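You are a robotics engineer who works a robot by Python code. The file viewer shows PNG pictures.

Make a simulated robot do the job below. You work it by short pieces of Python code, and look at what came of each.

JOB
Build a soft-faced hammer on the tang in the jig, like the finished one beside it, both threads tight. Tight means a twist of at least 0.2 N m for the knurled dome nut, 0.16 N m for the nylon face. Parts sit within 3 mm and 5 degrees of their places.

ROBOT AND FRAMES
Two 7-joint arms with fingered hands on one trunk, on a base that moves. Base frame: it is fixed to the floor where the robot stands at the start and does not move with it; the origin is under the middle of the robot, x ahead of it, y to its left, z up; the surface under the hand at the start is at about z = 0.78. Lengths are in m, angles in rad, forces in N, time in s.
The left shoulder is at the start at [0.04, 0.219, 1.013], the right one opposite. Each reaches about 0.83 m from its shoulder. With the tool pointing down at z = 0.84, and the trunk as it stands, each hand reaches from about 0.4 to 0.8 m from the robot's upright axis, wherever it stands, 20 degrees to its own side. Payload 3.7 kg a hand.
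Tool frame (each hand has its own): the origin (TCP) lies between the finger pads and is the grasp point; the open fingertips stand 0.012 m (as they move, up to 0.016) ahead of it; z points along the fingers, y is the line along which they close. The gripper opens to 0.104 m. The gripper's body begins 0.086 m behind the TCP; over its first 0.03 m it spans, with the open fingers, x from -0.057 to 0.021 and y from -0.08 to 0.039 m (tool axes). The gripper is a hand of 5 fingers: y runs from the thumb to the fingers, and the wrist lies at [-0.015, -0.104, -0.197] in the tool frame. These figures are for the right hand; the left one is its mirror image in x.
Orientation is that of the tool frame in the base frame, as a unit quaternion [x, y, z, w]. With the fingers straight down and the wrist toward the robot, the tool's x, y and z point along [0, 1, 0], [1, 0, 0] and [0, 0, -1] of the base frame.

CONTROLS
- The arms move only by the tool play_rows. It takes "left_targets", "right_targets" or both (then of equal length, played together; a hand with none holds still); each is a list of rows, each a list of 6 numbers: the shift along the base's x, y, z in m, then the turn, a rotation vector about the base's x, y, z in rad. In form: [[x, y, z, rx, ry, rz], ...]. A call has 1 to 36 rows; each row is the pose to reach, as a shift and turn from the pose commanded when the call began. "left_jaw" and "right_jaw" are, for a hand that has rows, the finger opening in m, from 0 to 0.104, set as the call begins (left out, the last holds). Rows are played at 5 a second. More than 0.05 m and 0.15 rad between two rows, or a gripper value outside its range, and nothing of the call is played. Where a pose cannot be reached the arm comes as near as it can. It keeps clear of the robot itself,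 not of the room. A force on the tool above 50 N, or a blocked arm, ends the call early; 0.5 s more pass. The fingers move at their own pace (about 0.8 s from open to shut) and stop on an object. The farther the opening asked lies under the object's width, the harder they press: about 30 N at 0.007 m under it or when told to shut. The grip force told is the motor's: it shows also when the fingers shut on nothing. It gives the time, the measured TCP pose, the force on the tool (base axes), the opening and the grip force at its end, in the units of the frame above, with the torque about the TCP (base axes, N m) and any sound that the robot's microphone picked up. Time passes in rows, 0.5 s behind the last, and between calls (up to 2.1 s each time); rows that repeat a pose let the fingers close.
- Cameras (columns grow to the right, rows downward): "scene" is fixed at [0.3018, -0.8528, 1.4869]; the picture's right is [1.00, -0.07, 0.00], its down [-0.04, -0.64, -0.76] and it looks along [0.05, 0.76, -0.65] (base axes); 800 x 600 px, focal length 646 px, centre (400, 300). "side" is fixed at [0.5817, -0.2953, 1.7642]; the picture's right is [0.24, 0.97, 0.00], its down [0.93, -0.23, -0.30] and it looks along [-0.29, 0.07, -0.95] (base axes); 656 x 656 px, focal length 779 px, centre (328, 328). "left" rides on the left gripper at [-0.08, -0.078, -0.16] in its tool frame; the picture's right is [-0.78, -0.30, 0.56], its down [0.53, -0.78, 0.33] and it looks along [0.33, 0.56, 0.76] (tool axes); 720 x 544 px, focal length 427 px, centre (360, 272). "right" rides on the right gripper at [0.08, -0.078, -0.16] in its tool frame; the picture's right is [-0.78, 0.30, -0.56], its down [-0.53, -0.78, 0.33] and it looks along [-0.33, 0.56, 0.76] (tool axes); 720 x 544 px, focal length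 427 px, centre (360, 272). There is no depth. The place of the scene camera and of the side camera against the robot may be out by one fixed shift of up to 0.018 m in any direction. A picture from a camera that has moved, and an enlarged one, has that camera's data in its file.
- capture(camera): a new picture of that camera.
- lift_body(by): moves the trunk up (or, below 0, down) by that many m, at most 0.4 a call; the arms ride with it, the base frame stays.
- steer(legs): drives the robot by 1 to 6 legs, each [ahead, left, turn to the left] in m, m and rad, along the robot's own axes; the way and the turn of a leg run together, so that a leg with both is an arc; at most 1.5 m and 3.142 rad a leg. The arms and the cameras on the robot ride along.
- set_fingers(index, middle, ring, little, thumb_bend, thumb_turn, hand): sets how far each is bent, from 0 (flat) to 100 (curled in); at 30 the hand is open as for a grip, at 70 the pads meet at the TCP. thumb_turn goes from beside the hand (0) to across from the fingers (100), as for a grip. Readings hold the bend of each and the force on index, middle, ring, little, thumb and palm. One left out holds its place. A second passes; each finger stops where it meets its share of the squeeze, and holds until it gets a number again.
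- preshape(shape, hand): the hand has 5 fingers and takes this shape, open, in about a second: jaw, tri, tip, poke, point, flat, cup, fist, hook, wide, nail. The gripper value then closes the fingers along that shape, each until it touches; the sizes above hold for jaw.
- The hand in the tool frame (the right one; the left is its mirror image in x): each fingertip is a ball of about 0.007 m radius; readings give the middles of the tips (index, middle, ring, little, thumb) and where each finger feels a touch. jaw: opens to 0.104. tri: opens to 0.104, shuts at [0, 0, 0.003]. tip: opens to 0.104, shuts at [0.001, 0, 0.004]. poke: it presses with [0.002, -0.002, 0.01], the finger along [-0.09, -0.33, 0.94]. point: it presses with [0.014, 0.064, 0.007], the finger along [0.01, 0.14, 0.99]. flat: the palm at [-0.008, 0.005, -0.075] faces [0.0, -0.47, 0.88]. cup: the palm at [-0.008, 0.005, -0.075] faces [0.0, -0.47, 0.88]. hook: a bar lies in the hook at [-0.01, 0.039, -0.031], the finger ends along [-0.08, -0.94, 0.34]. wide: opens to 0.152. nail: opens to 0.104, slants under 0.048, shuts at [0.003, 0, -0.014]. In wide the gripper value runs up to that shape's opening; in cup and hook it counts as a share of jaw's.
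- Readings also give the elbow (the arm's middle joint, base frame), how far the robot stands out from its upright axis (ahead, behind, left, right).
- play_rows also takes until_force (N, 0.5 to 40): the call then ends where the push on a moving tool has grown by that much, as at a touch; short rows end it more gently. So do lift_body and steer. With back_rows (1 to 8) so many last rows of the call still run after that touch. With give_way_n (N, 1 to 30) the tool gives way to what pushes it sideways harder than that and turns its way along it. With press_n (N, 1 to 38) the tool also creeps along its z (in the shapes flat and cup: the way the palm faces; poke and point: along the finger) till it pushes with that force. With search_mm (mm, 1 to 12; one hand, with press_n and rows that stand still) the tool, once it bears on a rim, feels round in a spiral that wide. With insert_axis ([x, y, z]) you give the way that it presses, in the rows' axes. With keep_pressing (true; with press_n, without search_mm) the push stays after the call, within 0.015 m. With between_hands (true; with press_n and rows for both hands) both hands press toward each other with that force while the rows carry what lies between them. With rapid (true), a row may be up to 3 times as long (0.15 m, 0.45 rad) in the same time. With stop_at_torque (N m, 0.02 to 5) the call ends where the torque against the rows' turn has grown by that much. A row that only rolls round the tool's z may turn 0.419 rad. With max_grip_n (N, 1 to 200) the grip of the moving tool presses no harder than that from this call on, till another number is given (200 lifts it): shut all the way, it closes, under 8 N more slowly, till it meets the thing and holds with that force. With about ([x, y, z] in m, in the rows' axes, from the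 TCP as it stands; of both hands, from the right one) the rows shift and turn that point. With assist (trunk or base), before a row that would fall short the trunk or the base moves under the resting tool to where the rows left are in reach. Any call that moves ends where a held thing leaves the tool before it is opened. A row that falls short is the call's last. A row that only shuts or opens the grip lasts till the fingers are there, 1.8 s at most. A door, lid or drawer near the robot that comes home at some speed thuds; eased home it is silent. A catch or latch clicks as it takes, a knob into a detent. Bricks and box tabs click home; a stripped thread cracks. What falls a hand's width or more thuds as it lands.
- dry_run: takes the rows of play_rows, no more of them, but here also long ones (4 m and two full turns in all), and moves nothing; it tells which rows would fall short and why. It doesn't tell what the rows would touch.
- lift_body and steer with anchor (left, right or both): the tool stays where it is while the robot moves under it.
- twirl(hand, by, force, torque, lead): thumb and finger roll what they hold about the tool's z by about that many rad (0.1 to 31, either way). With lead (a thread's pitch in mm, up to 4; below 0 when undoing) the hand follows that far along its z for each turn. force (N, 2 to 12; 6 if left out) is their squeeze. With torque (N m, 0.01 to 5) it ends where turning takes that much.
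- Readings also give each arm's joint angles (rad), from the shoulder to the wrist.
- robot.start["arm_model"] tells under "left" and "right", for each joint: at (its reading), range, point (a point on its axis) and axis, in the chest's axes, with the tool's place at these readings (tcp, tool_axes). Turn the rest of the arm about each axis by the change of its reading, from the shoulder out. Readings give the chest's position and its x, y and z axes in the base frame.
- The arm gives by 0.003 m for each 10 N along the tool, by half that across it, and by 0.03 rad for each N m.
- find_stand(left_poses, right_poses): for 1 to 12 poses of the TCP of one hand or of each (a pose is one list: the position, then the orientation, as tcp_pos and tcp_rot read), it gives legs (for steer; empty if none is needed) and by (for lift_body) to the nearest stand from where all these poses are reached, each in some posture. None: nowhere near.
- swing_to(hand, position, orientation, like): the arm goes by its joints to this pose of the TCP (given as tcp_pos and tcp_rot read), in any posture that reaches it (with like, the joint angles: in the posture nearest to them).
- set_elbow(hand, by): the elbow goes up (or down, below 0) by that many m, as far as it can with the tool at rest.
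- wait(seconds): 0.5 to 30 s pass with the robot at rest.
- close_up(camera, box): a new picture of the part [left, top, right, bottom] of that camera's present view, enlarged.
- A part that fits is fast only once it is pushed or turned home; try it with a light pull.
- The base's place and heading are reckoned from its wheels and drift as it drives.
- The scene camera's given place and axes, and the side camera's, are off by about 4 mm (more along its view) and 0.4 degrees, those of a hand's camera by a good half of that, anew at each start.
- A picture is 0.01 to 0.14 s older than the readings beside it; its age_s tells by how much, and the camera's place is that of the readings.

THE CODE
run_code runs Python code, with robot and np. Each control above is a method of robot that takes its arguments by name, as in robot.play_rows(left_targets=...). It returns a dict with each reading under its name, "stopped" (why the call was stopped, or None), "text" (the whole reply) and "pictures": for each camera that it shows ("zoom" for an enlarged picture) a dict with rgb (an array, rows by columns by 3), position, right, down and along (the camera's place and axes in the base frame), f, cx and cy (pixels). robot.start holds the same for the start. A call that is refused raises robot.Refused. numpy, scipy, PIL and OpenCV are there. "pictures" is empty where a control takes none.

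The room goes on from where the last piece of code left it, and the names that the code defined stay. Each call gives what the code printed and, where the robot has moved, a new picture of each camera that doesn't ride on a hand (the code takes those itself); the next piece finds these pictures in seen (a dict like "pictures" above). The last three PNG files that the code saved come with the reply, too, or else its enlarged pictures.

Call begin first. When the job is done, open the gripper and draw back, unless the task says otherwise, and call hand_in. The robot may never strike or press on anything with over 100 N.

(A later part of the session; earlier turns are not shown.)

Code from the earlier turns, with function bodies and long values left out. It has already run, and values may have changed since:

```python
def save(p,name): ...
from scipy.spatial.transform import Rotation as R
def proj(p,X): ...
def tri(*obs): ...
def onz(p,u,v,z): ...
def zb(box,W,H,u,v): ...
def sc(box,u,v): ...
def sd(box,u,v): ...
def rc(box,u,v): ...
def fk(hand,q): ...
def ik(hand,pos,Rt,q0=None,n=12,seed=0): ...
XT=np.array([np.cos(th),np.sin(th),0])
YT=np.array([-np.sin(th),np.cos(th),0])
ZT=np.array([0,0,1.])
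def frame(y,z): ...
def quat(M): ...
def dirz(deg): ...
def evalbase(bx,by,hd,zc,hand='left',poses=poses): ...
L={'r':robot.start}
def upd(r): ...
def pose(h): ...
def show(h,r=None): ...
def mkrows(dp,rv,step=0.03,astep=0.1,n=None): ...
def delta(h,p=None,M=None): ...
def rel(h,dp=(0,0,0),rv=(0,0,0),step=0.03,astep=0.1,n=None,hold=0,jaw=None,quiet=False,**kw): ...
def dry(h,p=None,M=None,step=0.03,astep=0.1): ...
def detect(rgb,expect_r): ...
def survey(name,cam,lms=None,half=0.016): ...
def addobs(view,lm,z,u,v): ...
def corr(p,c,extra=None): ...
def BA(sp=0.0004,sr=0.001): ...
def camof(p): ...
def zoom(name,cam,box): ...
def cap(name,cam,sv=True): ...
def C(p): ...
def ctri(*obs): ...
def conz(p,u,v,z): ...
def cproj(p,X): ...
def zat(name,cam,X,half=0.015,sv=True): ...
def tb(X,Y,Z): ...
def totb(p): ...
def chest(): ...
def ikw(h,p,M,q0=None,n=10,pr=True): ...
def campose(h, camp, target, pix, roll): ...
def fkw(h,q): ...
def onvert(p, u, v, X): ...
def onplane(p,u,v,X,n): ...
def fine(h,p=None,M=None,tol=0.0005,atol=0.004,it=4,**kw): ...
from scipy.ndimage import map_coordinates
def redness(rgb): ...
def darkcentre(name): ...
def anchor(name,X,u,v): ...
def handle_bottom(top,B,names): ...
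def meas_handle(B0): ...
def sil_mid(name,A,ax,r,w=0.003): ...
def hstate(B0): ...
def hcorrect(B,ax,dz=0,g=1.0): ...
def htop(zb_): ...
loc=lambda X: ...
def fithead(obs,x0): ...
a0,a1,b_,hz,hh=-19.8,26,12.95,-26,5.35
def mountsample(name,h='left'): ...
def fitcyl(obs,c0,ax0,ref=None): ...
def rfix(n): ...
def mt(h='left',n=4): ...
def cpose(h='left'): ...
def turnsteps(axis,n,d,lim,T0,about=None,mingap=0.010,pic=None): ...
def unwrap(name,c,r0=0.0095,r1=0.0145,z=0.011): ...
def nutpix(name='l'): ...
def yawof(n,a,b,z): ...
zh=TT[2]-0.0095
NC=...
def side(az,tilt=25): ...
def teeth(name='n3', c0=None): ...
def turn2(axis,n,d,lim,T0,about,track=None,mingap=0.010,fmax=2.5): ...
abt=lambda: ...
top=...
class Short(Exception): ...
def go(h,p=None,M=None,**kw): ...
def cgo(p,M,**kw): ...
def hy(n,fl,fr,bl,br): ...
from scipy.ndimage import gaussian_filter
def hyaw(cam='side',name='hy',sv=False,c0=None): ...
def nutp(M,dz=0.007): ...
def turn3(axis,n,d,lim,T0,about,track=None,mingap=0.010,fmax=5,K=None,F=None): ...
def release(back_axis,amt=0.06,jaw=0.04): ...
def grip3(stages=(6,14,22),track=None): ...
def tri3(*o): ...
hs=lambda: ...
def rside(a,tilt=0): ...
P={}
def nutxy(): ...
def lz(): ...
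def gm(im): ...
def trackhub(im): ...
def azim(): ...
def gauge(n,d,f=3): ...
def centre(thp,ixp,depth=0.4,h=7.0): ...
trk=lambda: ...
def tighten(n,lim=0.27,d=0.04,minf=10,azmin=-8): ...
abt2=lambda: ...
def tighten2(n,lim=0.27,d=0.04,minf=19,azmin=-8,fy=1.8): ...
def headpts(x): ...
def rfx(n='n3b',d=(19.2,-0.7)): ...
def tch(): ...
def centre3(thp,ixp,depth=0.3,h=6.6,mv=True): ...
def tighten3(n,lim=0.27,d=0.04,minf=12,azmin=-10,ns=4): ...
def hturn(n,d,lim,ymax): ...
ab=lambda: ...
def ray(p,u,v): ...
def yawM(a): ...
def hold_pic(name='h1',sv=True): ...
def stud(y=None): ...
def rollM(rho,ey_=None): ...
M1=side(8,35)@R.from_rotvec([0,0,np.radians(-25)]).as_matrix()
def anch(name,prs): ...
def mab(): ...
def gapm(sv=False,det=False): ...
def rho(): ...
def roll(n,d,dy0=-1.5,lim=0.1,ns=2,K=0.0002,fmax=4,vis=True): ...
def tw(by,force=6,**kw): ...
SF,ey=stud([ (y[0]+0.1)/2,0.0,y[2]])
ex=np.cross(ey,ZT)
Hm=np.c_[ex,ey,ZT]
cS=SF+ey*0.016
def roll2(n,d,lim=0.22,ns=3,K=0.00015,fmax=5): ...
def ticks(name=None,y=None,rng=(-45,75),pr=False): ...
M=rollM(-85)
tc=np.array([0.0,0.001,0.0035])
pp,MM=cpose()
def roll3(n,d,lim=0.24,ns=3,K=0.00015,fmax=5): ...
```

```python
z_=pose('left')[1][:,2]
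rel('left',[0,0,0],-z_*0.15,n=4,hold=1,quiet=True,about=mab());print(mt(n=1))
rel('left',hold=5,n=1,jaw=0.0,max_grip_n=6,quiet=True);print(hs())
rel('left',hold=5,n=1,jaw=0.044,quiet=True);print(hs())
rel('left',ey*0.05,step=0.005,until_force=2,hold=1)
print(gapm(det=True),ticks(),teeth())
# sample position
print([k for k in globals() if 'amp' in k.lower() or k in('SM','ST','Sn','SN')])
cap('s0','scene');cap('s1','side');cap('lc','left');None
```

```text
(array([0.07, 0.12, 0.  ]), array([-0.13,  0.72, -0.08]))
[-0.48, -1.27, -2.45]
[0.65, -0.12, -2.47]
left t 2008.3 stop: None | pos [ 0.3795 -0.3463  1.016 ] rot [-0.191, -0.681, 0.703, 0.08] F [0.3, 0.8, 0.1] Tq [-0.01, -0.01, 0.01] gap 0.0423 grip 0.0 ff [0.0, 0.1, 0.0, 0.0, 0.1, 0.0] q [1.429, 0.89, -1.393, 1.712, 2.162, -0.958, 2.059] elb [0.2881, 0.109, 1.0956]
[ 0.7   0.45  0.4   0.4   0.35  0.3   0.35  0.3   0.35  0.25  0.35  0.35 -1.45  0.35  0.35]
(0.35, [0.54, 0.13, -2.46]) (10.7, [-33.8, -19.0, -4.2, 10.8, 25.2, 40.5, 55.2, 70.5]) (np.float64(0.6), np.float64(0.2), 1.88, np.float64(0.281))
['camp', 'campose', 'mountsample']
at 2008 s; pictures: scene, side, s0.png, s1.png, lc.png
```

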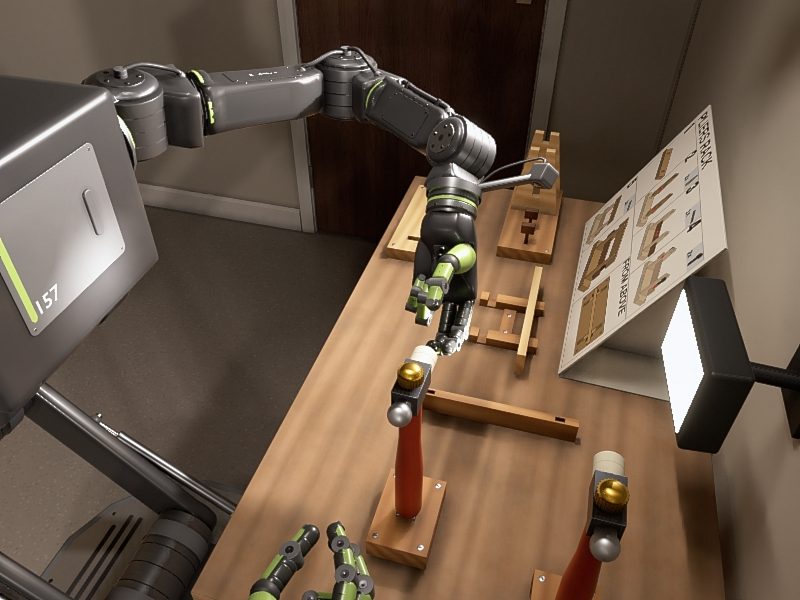

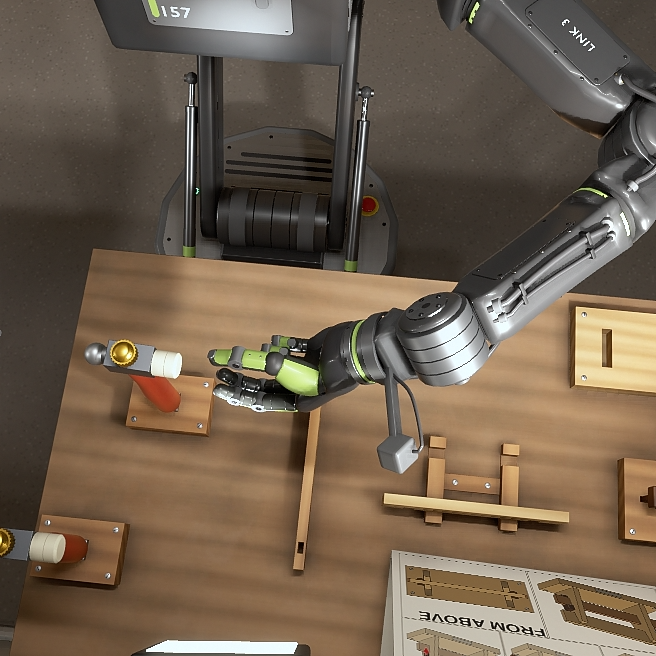

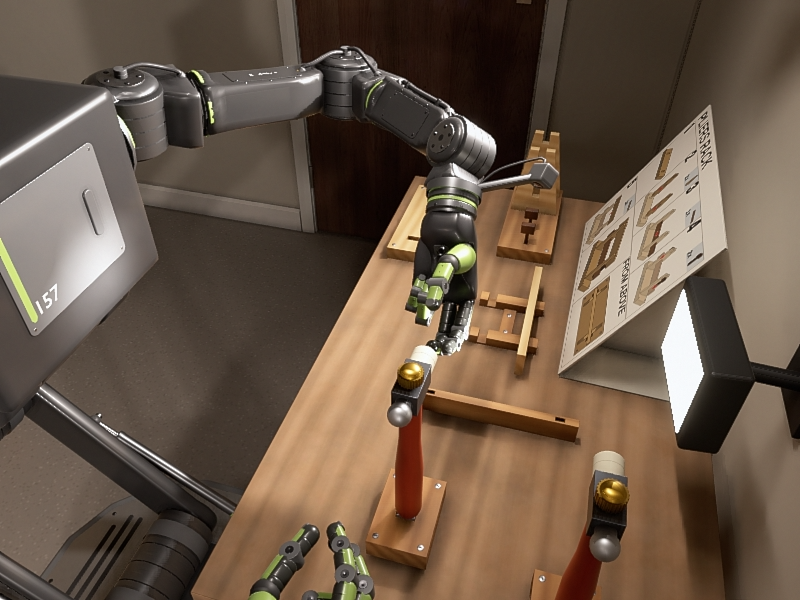

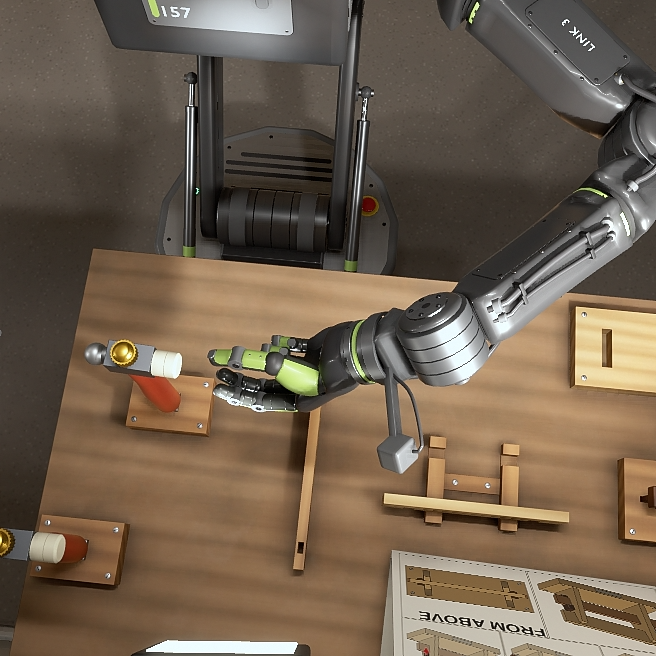

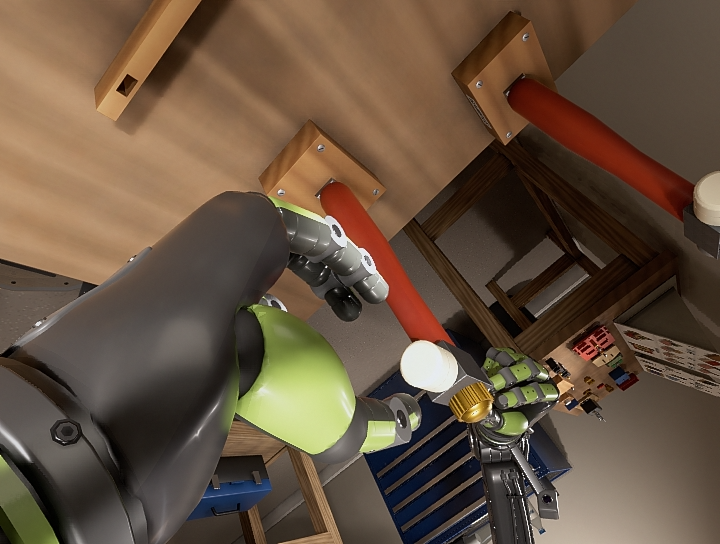

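```python
SN=tri3(('s0',612,494),('s1',2,543));print(totb(SN))
rc=cap('rc','right');print(C('rc')['position'],C('lc')['position'])
zoom('z1','scene',[580,440,640,530]);save(P['z1'],'z1.png')
zoom('z2','scene',[385,335,445,425]);save(P['z2'],'z2.png')
```

```text
[ 0.6558 -0.3693  1.0332]
[ 0.1538 -0.7141  1.076 ] [ 0.501  -0.2184  1.1085]
at 2008 s; pictures: rc.png, z1.png, z2.png
```

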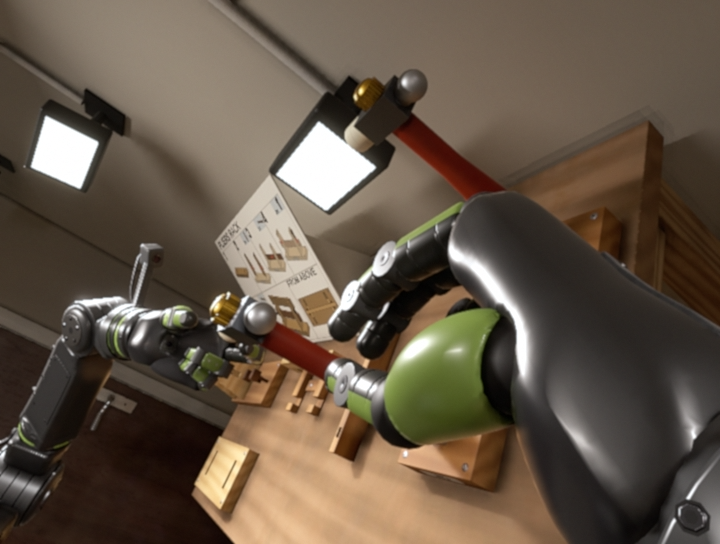

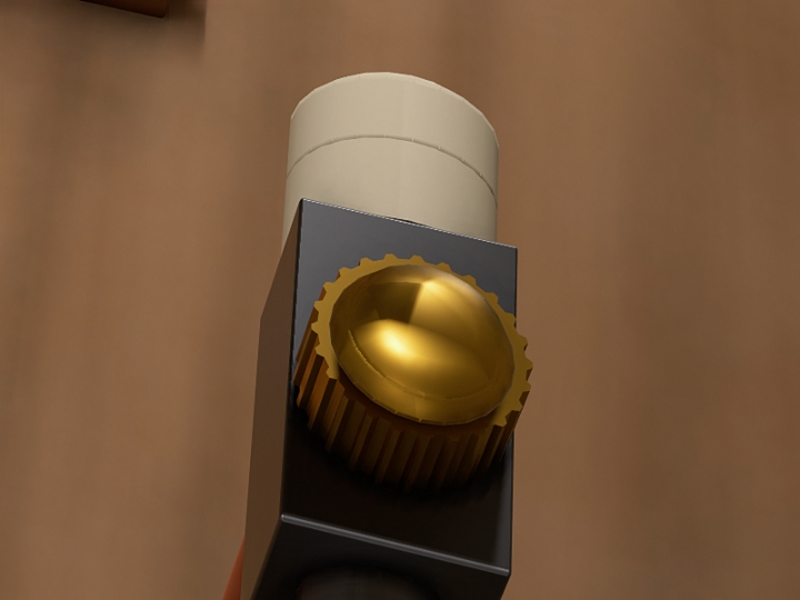

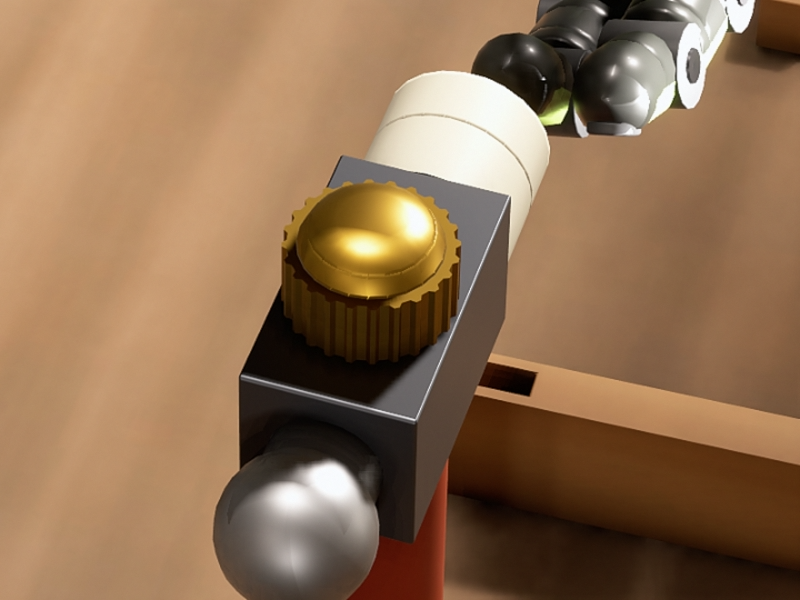

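```python
dz=1.0287-C('rc')['position'][2]
rel('right',[0,0,dz],hold=1)
SC=np.array([SN[0],SN[1],zh])
zat('z1','right',NC+[0,0,-0.005],0.03);zat('z2','right',SC+[0,0,-0.005],0.03);print(C('z1')['position'])
```

```text
right t 2009.4 stop: None | pos [ 0.2623 -0.5742  0.949 ] rot [0.55, 0.443, 0.55, -0.446] F [-0.1, 0.3, 0.0] Tq [-0.01, 0.01, 0.0] gap 0.0076 grip 0.1 ff [0.0, 0.0, 0.1, 0.0, 0.0, 0.0] q [-1.154, 2.302, 0.161, 1.707, 1.244, 1.175, 1.862] elb [-0.0242, -0.7446, 1.1936]
[ 0.1533 -0.7162  1.0274]
at 2009 s; pictures: scene, side, z1.png, z2.png
```

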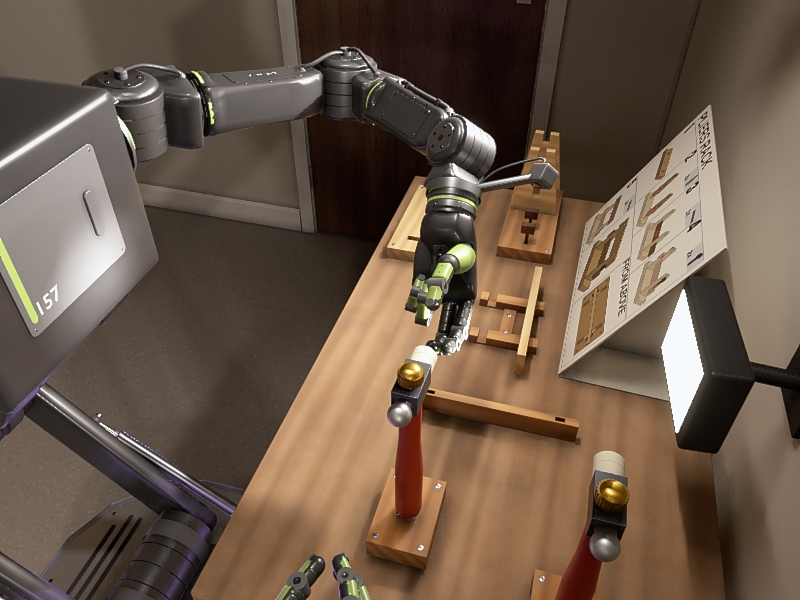

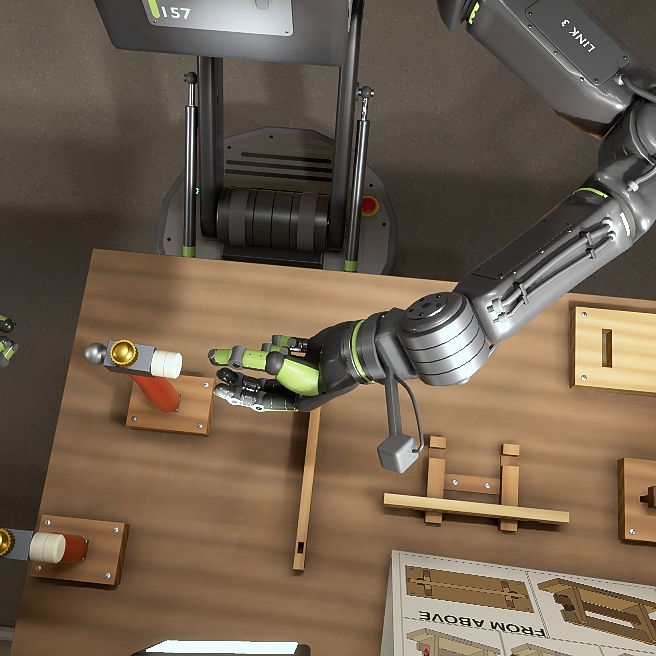

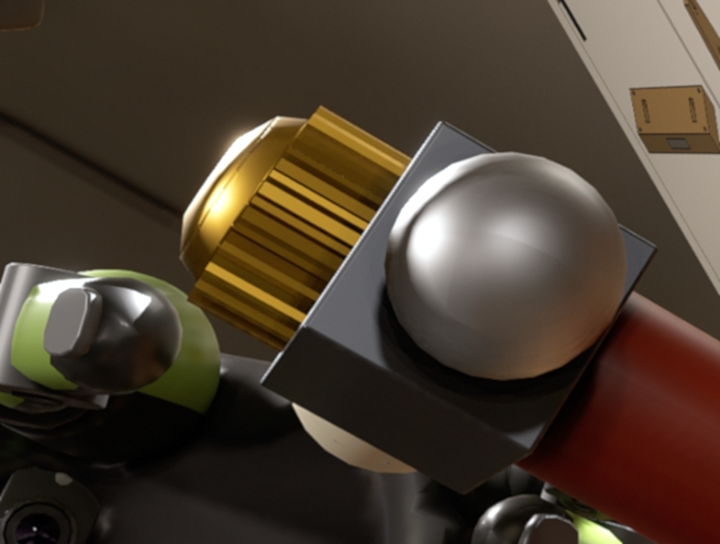

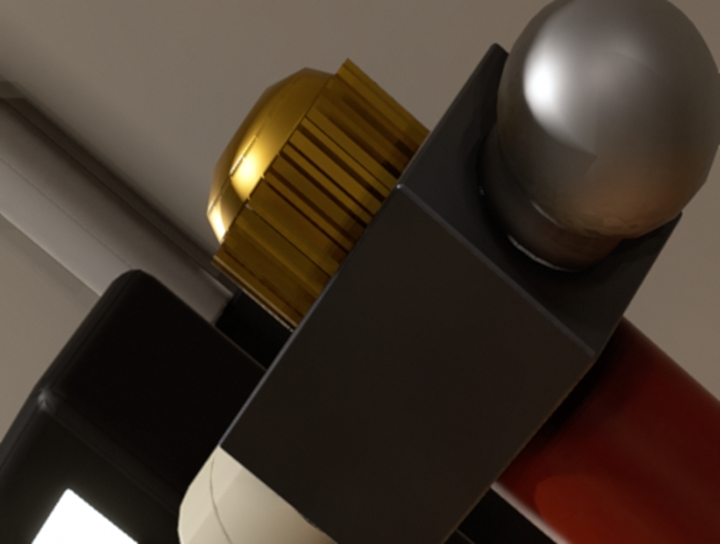

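```python
go('left',SF+ey*0.10+[0,0,0.02],rollM(-60),astep=0.06,hold=1)
go('left',tb(0.48,-0.17,1.07),M1,astep=0.06,hold=1)
go('left',tb(0.475,-0.22,1.11),side(12,65),astep=0.06,hold=1)
print(teeth(),hs(),hyaw('side')[0])
MN=yawM(6);tn=np.array([0.0,0.001,0.004])
go('left',NC+tb(0.0006,0.0002,0.06)-MN@tn,MN,astep=0.06,hold=1)
rel('left',hold=4,n=1,jaw=0.036,max_grip_n=4,quiet=True)
go('left',NC+tb(0.0006,0.0002,0.022)-MN@tn,MN,step=0.006,until_force=2,hold=1)
print(np.round(np.array(L['r']['left_fingertips'])*1000,1))
zat('n1b','scene',top,0.04);zat('n2b','left',top,0.04);zat('n3b','right',top,0.04);None
```

```text
left t 2011.1 stop: None | pos [ 0.3909 -0.3173  1.0339] rot [-0.31, -0.635, 0.706, -0.049] F [-0.3, 0.3, 0.0] Tq [0.0, 0.02, 0.03] gap 0.0423 grip 0.1 ff [0.0, 0.0, 0.0, 0.0, 0.0, 0.0] q [1.367, 1.025, -1.316, 1.834, 2.058, -0.787, 1.834] elb [0.2632, 0.1474, 1.0899]
left t 2014.3 stop: None | pos [ 0.3918 -0.3266  1.0723] rot [0.552, 0.694, -0.413, 0.205] F [-0.3, 0.1, 0.3] Tq [0.01, 0.0, 0.02] gap 0.0423 grip 0.1 ff [0.0, 0.0, 0.0, 0.1, 0.1, 0.0] q [1.738, 0.939, -1.461, 2.059, 1.319, -1.018, 2.1] elb [0.278, 0.1225, 1.1577]
left t 2017.1 stop: None | pos [ 0.3722 -0.3703  1.1093] rot [0.737, 0.64, -0.162, 0.144] F [0.0, 0.0, 0.7] Tq [0.03, 0.0, -0.03] gap 0.0423 grip 0.1 ff [0.0, 0.1, 0.0, 0.0, 0.0, 0.0] q [1.979, 0.611, -1.52, 1.927, 1.318, -1.328, 1.737] elb [0.2964, 0.0301, 1.2302]
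(np.float64(0.4), np.float64(0.4), 1.93, np.float64(0.292)) [0.65, -0.16, -2.43] [0.53, 0.14, -2.45]
left t 2019.3 stop: None | pos [ 0.3413 -0.433   1.0923] rot [0.788, 0.616, -0.001, -0.001] F [-0.5, -0.3, -0.1] Tq [-0.01, 0.03, -0.01] gap 0.0423 grip 0.1 ff [0.0, 0.0, 0.1, 0.0, 0.0, 0.1] q [2.054, 0.176, -1.599, 1.602, 1.403, -1.576, 1.511] elb [0.2824, -0.101, 1.2686]
left t 2022.9 stop: None | pos [ 0.3436 -0.4342  1.0554] rot [0.788, 0.616, -0.001, -0.001] F [-0.1, 0.0, -0.3] Tq [-0.01, -0.01, 0.01] gap 0.0363 grip 0.1 ff [0.0, 0.1, 0.0, 0.0, 0.1, 0.1] q [2.004, 0.182, -1.651, 1.655, 1.349, -1.529, 1.573] elb [0.2891, -0.1019, 1.2592]
[[ -9.1  24.9   4.2]
 [  8.9  24.2   4.7]
 [ 24.5  -7.2 -54.4]
 [ 35.7  -8.  -62.2]
 [  0.  -25.5   2.9]]
at 2023 s; pictures: scene, side, n1b.png, n2b.png, n3b.png
```

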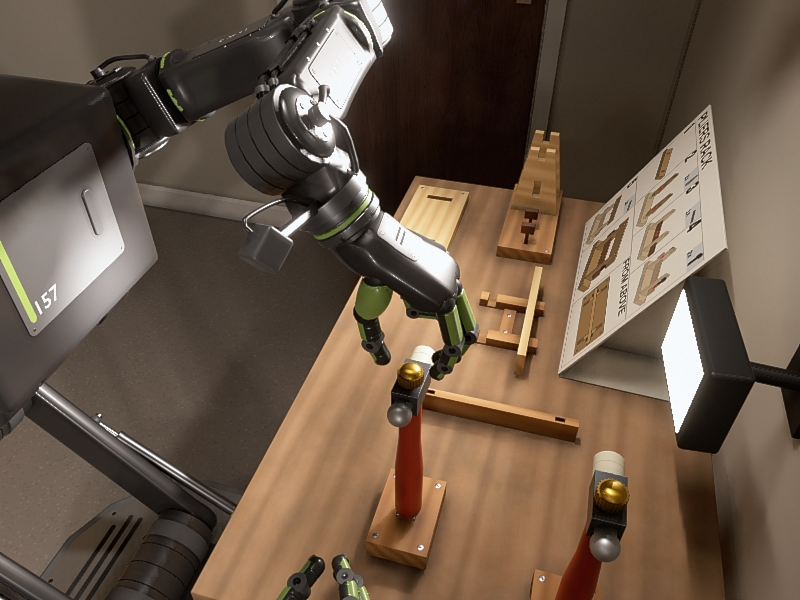

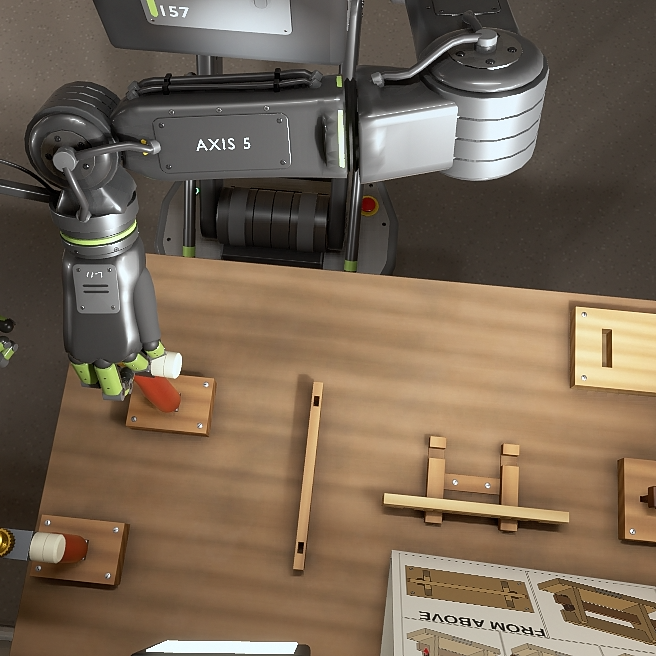

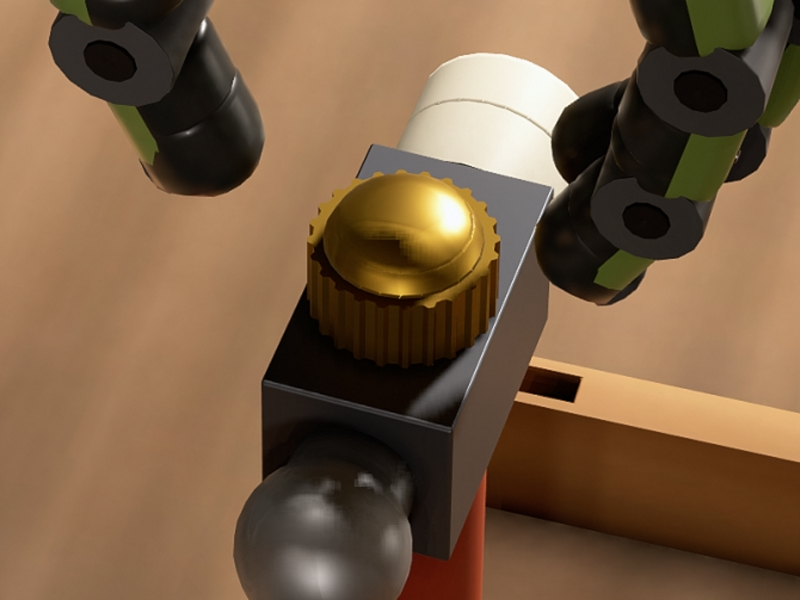

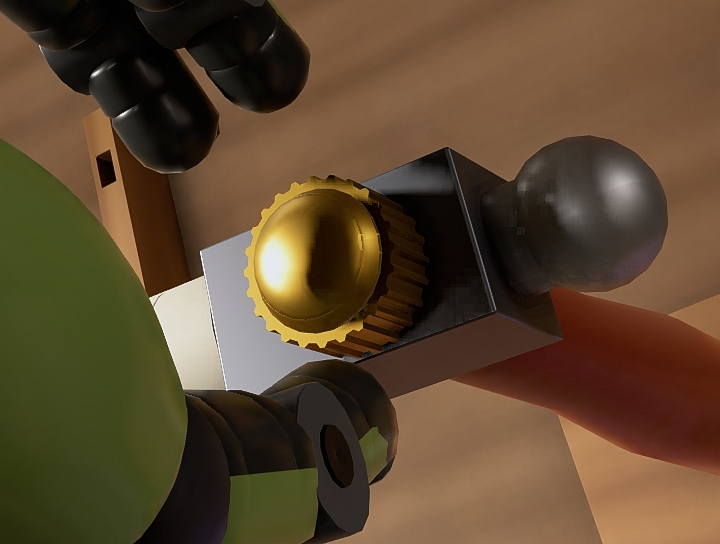

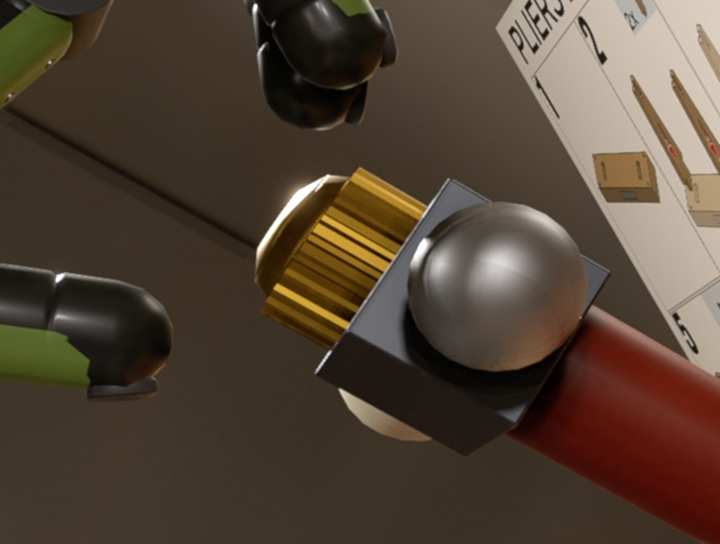

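```python
ym=[0.59,0.0,-2.44];hf=headpts(ym)
def tips3(th,ix,mi,anc_r,anc_l):
    anch('n3b',anc_r);anch('n2b',anc_l);out=[]
    for nm,t in (('thumb',th),('index',ix),('middle',mi)):
        o=[(n,*uv) for n,uv in zip(('n1b','n2b','n3b'),t) if uv is not None];X=tri3(*o);out.append(totb(X-hf(0,0,0))*1000)
        print(nm,np.round(out[-1],1),[np.round(cproj(n,X)-[u,v],0).tolist() for n,u,v in o])
    return np.array(out)
tp=tips3([(206,137),(345,415),(121,335)],[(588,250),(262,65),(338,40)],[(603,135),(166,122),(310,82)],
 [((-b_,a0,0),(354,321)),((b_,a0,0),(452,179)),((-b_,26,0),(316,374))],[((-b_,a0,0),(496,312)),((b_,a0,0),(449,148)),((b_,26,0),(201,251))])
mid=(tp[0]+(tp[1]+tp[2])/2)/2;print(mid)
```

```text
n3b [[31.8, -3.3], [24.4, 9.2], [22.3, 5.7]]
n2b [[-3.1, 1.3], [-1.7, 3.7], [-1.3, 2.9]]
thumb [-25.8  -3.1  24.1] [[-1.0, 7.0], [-6.0, 3.0], [-2.0, -2.0]]
index [25.5 -5.8 23.5] [[0.0, -5.0], [4.0, 1.0], [3.0, -2.0]]
middle [23.3 11.9 25. ] [[2.0, 2.0], [0.0, 5.0], [-1.0, -3.0]]
[-0.7423 -0.0088 24.2102]
at 2023 s; pictures: none, as the robot has not moved
```

```python
rel('left',tb(-0.0004,0,-0.0155),n=6,hold=1,until_force=2)
zat('n1b','scene',top,0.04);zat('n2b','left',top,0.04);zat('n3b','right',top,0.04);print(L['r']['chest position'],hs())
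```

```text
left t 2024.5 stop: None | pos [ 0.3405 -0.4345  1.0391] rot [0.788, 0.616, -0.001, -0.001] F [0.6, 0.2, -0.5] Tq [-0.04, 0.0, -0.01] gap 0.0363 grip 0.0 ff [0.0, 0.0, 0.1, 0.0, 0.1, 0.0] q [1.979, 0.182, -1.667, 1.679, 1.321, -1.517, 1.6] elb [0.2919, -0.1023, 1.2466]
[-0.1029, -0.2367, 1.1241] [0.7, -0.36, -2.08]
at 2025 s; pictures: scene, side, n1b.png, n2b.png, n3b.png
```

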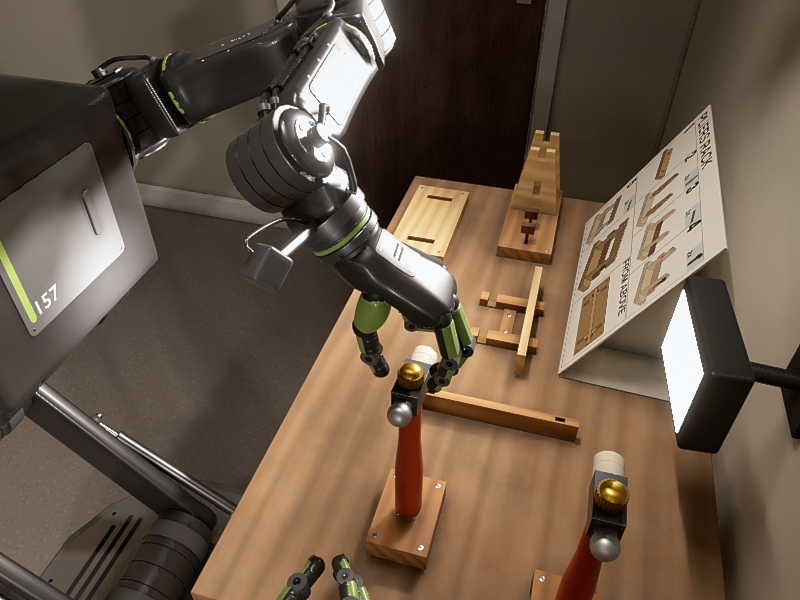

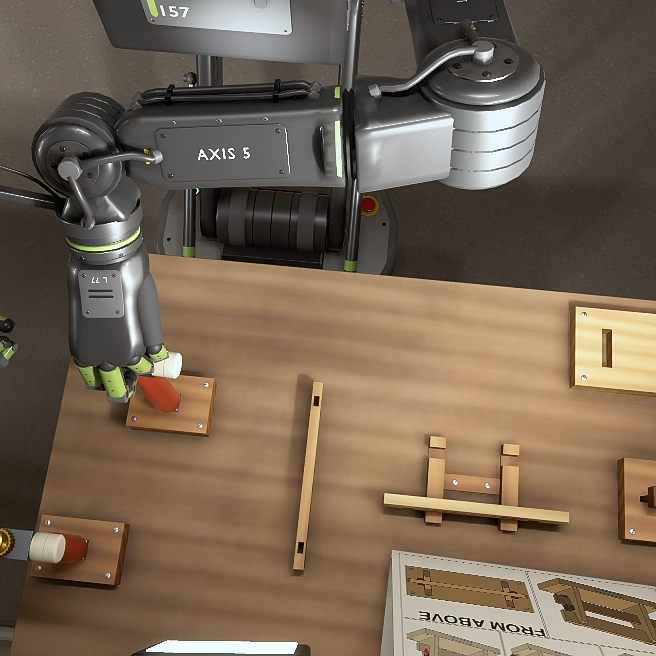

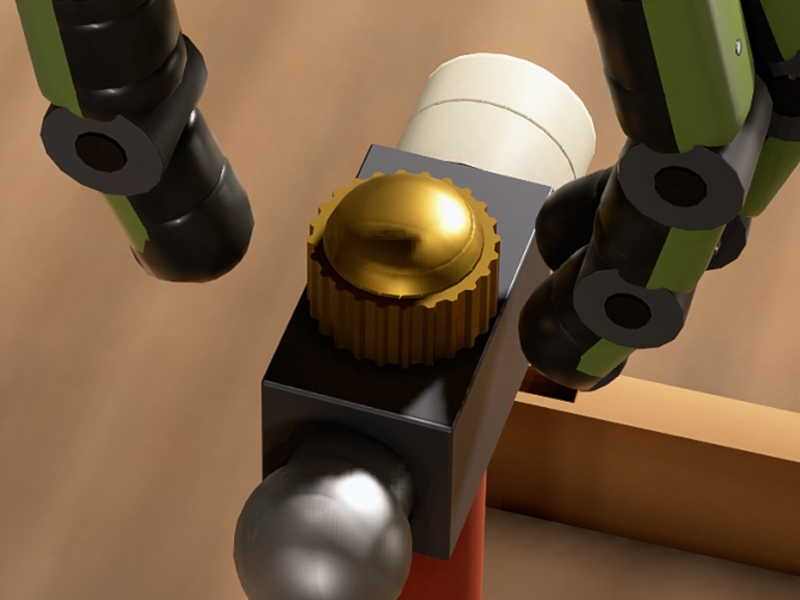

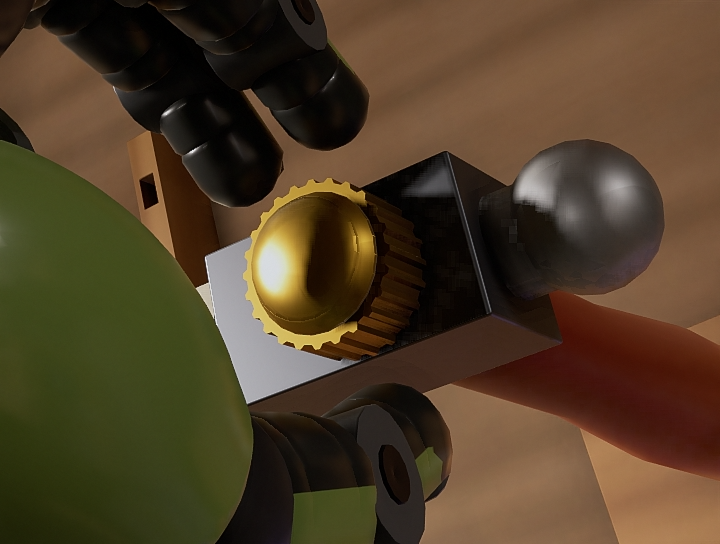

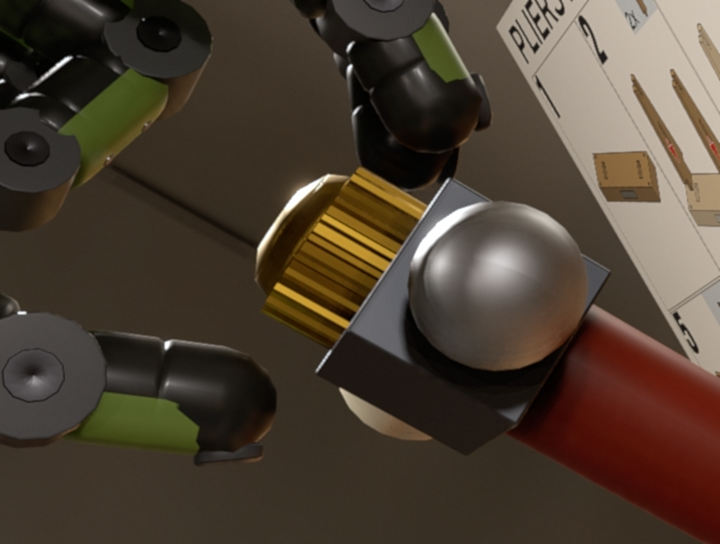

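```python
tp=tips3([(197,225),(400,437),(224,399)],[(570,337),(322,103),(432,105)],[(585,222),(235,159),(403,143)],
 [((-b_,a0,0),(354,321)),((b_,a0,0),(452,179)),((-b_,26,0),(316,374))],[((-b_,a0,0),(492,316)),((b_,a0,0),(447,152)),((b_,26,0),(205,255))])
mid=(tp[0]+(tp[1]+tp[2])/2)/2;print(mid)
```

```text
n3b [[31.7, -3.2], [24.3, 9.4], [22.1, 5.8]]
n2b [[-3.4, 8.0], [-2.8, 8.1], [-2.4, 4.0]]
thumb [-27.1  -3.8   8.5] [[-1.0, 6.0], [-4.0, 2.0], [-2.0, -1.0]]
index [24.1 -6.8  8. ] [[1.0, -5.0], [4.0, 3.0], [2.0, -3.0]]
middle [21.9 10.7  9.2] [[2.0, 4.0], [-1.0, 5.0], [-2.0, -3.0]]
[-2.0806 -0.9224  8.5698]
at 2025 s; pictures: none, as the robot has not moved
```

```python
rel('left',tb(0.0009,0.0009,-0.0007),n=3,hold=1,until_force=2,quiet=True)
def st(tag):
    Tq,F=mt(n=2);r=L['r']
    print(tag,np.round(totb(F),1),np.round(Tq,3),np.array(r['left_finger forces'])[[0,1,4]],np.round(np.array(r['left_fingertips'])[[0,1,4]]*1000,1).tolist(),[None if r['left_touch'][k] is None else np.round(np.array(r['left_touch'][k])*1000,1).tolist() for k in (0,1,4)],hs());return F
rel('left',hold=4,n=1,jaw=0.030,max_grip_n=4,quiet=True)
for gq in (4,11):
    r=rel('left',hold=8,n=1,jaw=0.0,max_grip_n=gq,quiet=True);F=st(gq)
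    if np.linalg.norm(F)>3: break
zat('n1b','scene',top,0.04);zat('n2b','left',top,0.04);zat('n3b','right',top,0.03);print(L['r']['chest position'])
```

```text
4 [ 0.7 -0.2  0.8] [ 0.005 -0.03  -0.035] [0.7 3.8 3.6] [[-8.6, 17.0, 3.8], [8.6, 16.4, 4.0], [-0.4, -18.0, 3.6]] [[-6.5, 10.8, 3.7], [11.1, 15.5, 11.0], [0.9, -12.2, 2.4]] [0.37, -0.28, -1.75]
11 [ 0.1 -0.2  0.1] [-0.03 -0.06 -0.06] [3.2 6.9 9.5] [[-8.6, 15.5, 4.1], [8.6, 16.4, 4.0], [-0.3, -17.2, 2.4]] [[-7.8, 9.6, 3.6], [12.4, 15.1, 10.6], [0.2, -12.0, 2.8]] [0.7, -0.03, -1.73]
[-0.1029, -0.2367, 1.1241]
at 2034 s; pictures: scene, side, n1b.png, n2b.png, n3b.png
```

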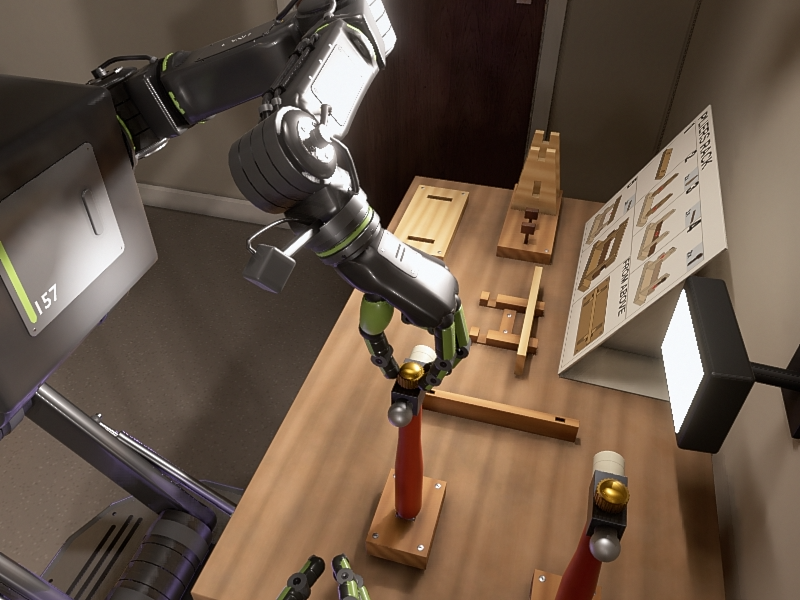

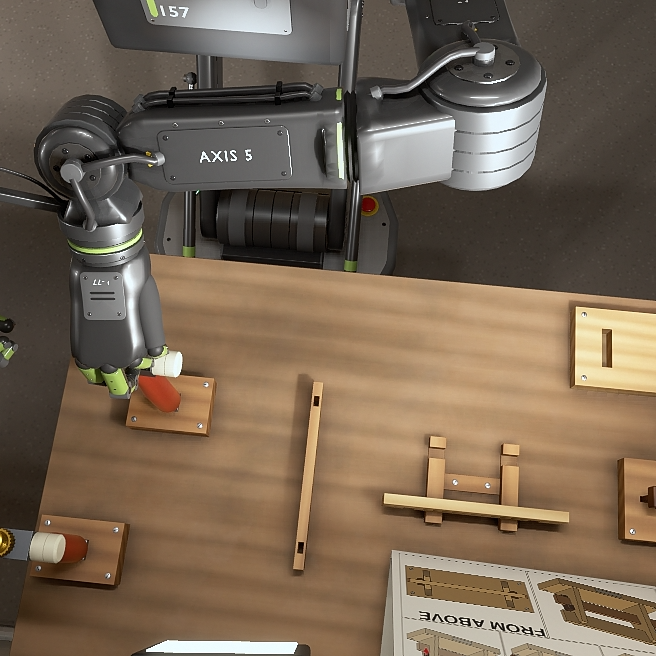

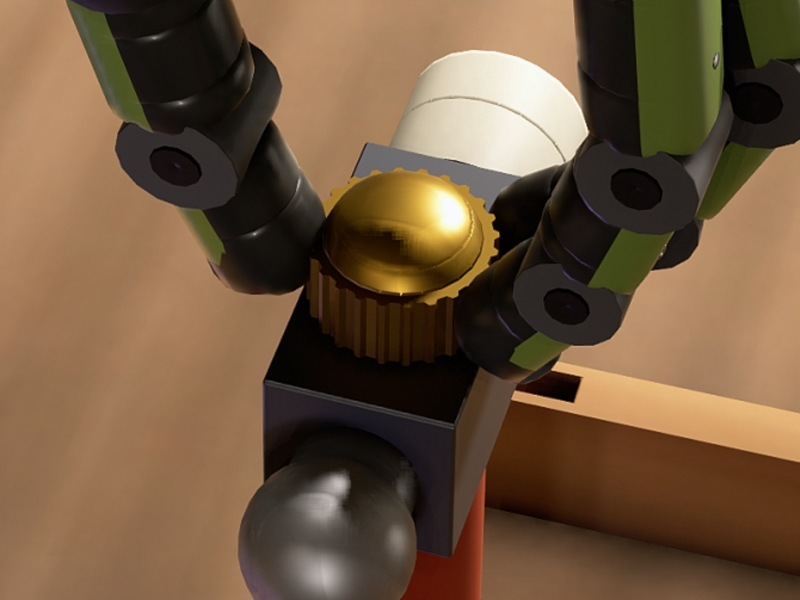

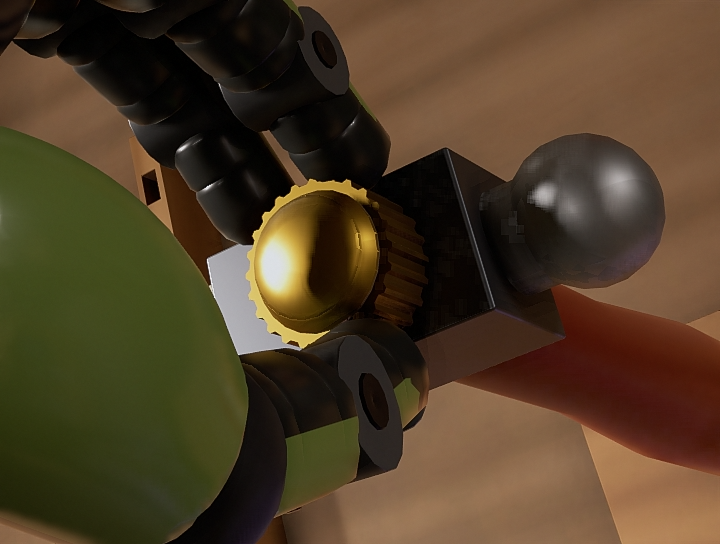

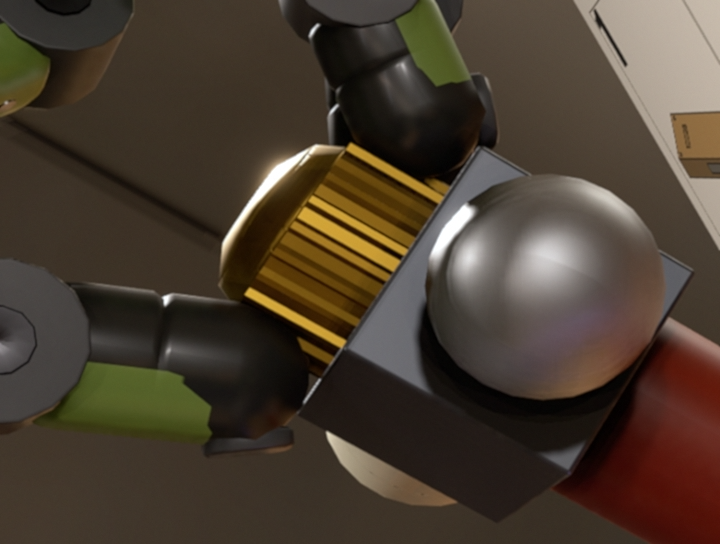

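```python
rel('left',hold=4,n=1,jaw=0.0,max_grip_n=3,quiet=True)
rel('left',hold=5,n=1,jaw=0.034,quiet=True)
pp,MM=pose('left');abn=lambda:list(map(float,pose('left')[1]@np.array([0,0.001,0.004])))
rv=R.from_matrix(R.from_rotvec(-ZT*np.radians(3)).as_matrix()@R.from_rotvec(-MM[:,0]*np.radians(7)).as_matrix()).as_rotvec()
print('new z',totb(R.from_rotvec(rv).as_matrix()@MM[:,2]))
rel('left',[0,0,0.004],n=2,hold=1,quiet=True)
rel('left',[0,0,0],rv,n=4,hold=1,about=abn(),until_force=2)
rel('left',[0,0,-0.0042],n=3,hold=1,until_force=2,quiet=True)
zat('n1b','scene',top,0.04);zat('n2b','left',top,0.04);zat('n3b','right',top,0.04);print(L['r']['chest position'],hs())
```

```text
new z [ 0.1178  0.0043 -0.993 ]
left t 2039.1 stop: None | pos [ 0.3416 -0.4332  1.0418] rot [0.802, 0.594, 0.039, 0.048] F [0.0, -0.6, 0.2] Tq [0.0, 0.02, 0.04] gap 0.0346 grip 0.1 ff [0.0, 0.0, 0.0, 0.1, 0.0, 0.0] q [2.012, 0.201, -1.707, 1.787, 1.211, -1.482, 1.66] elb [0.2911, -0.0995, 1.257]
[-0.103, -0.2366, 1.1237] [0.46, -0.48, -1.7]
at 2040 s; pictures: scene, side, n1b.png, n2b.png, n3b.png
```

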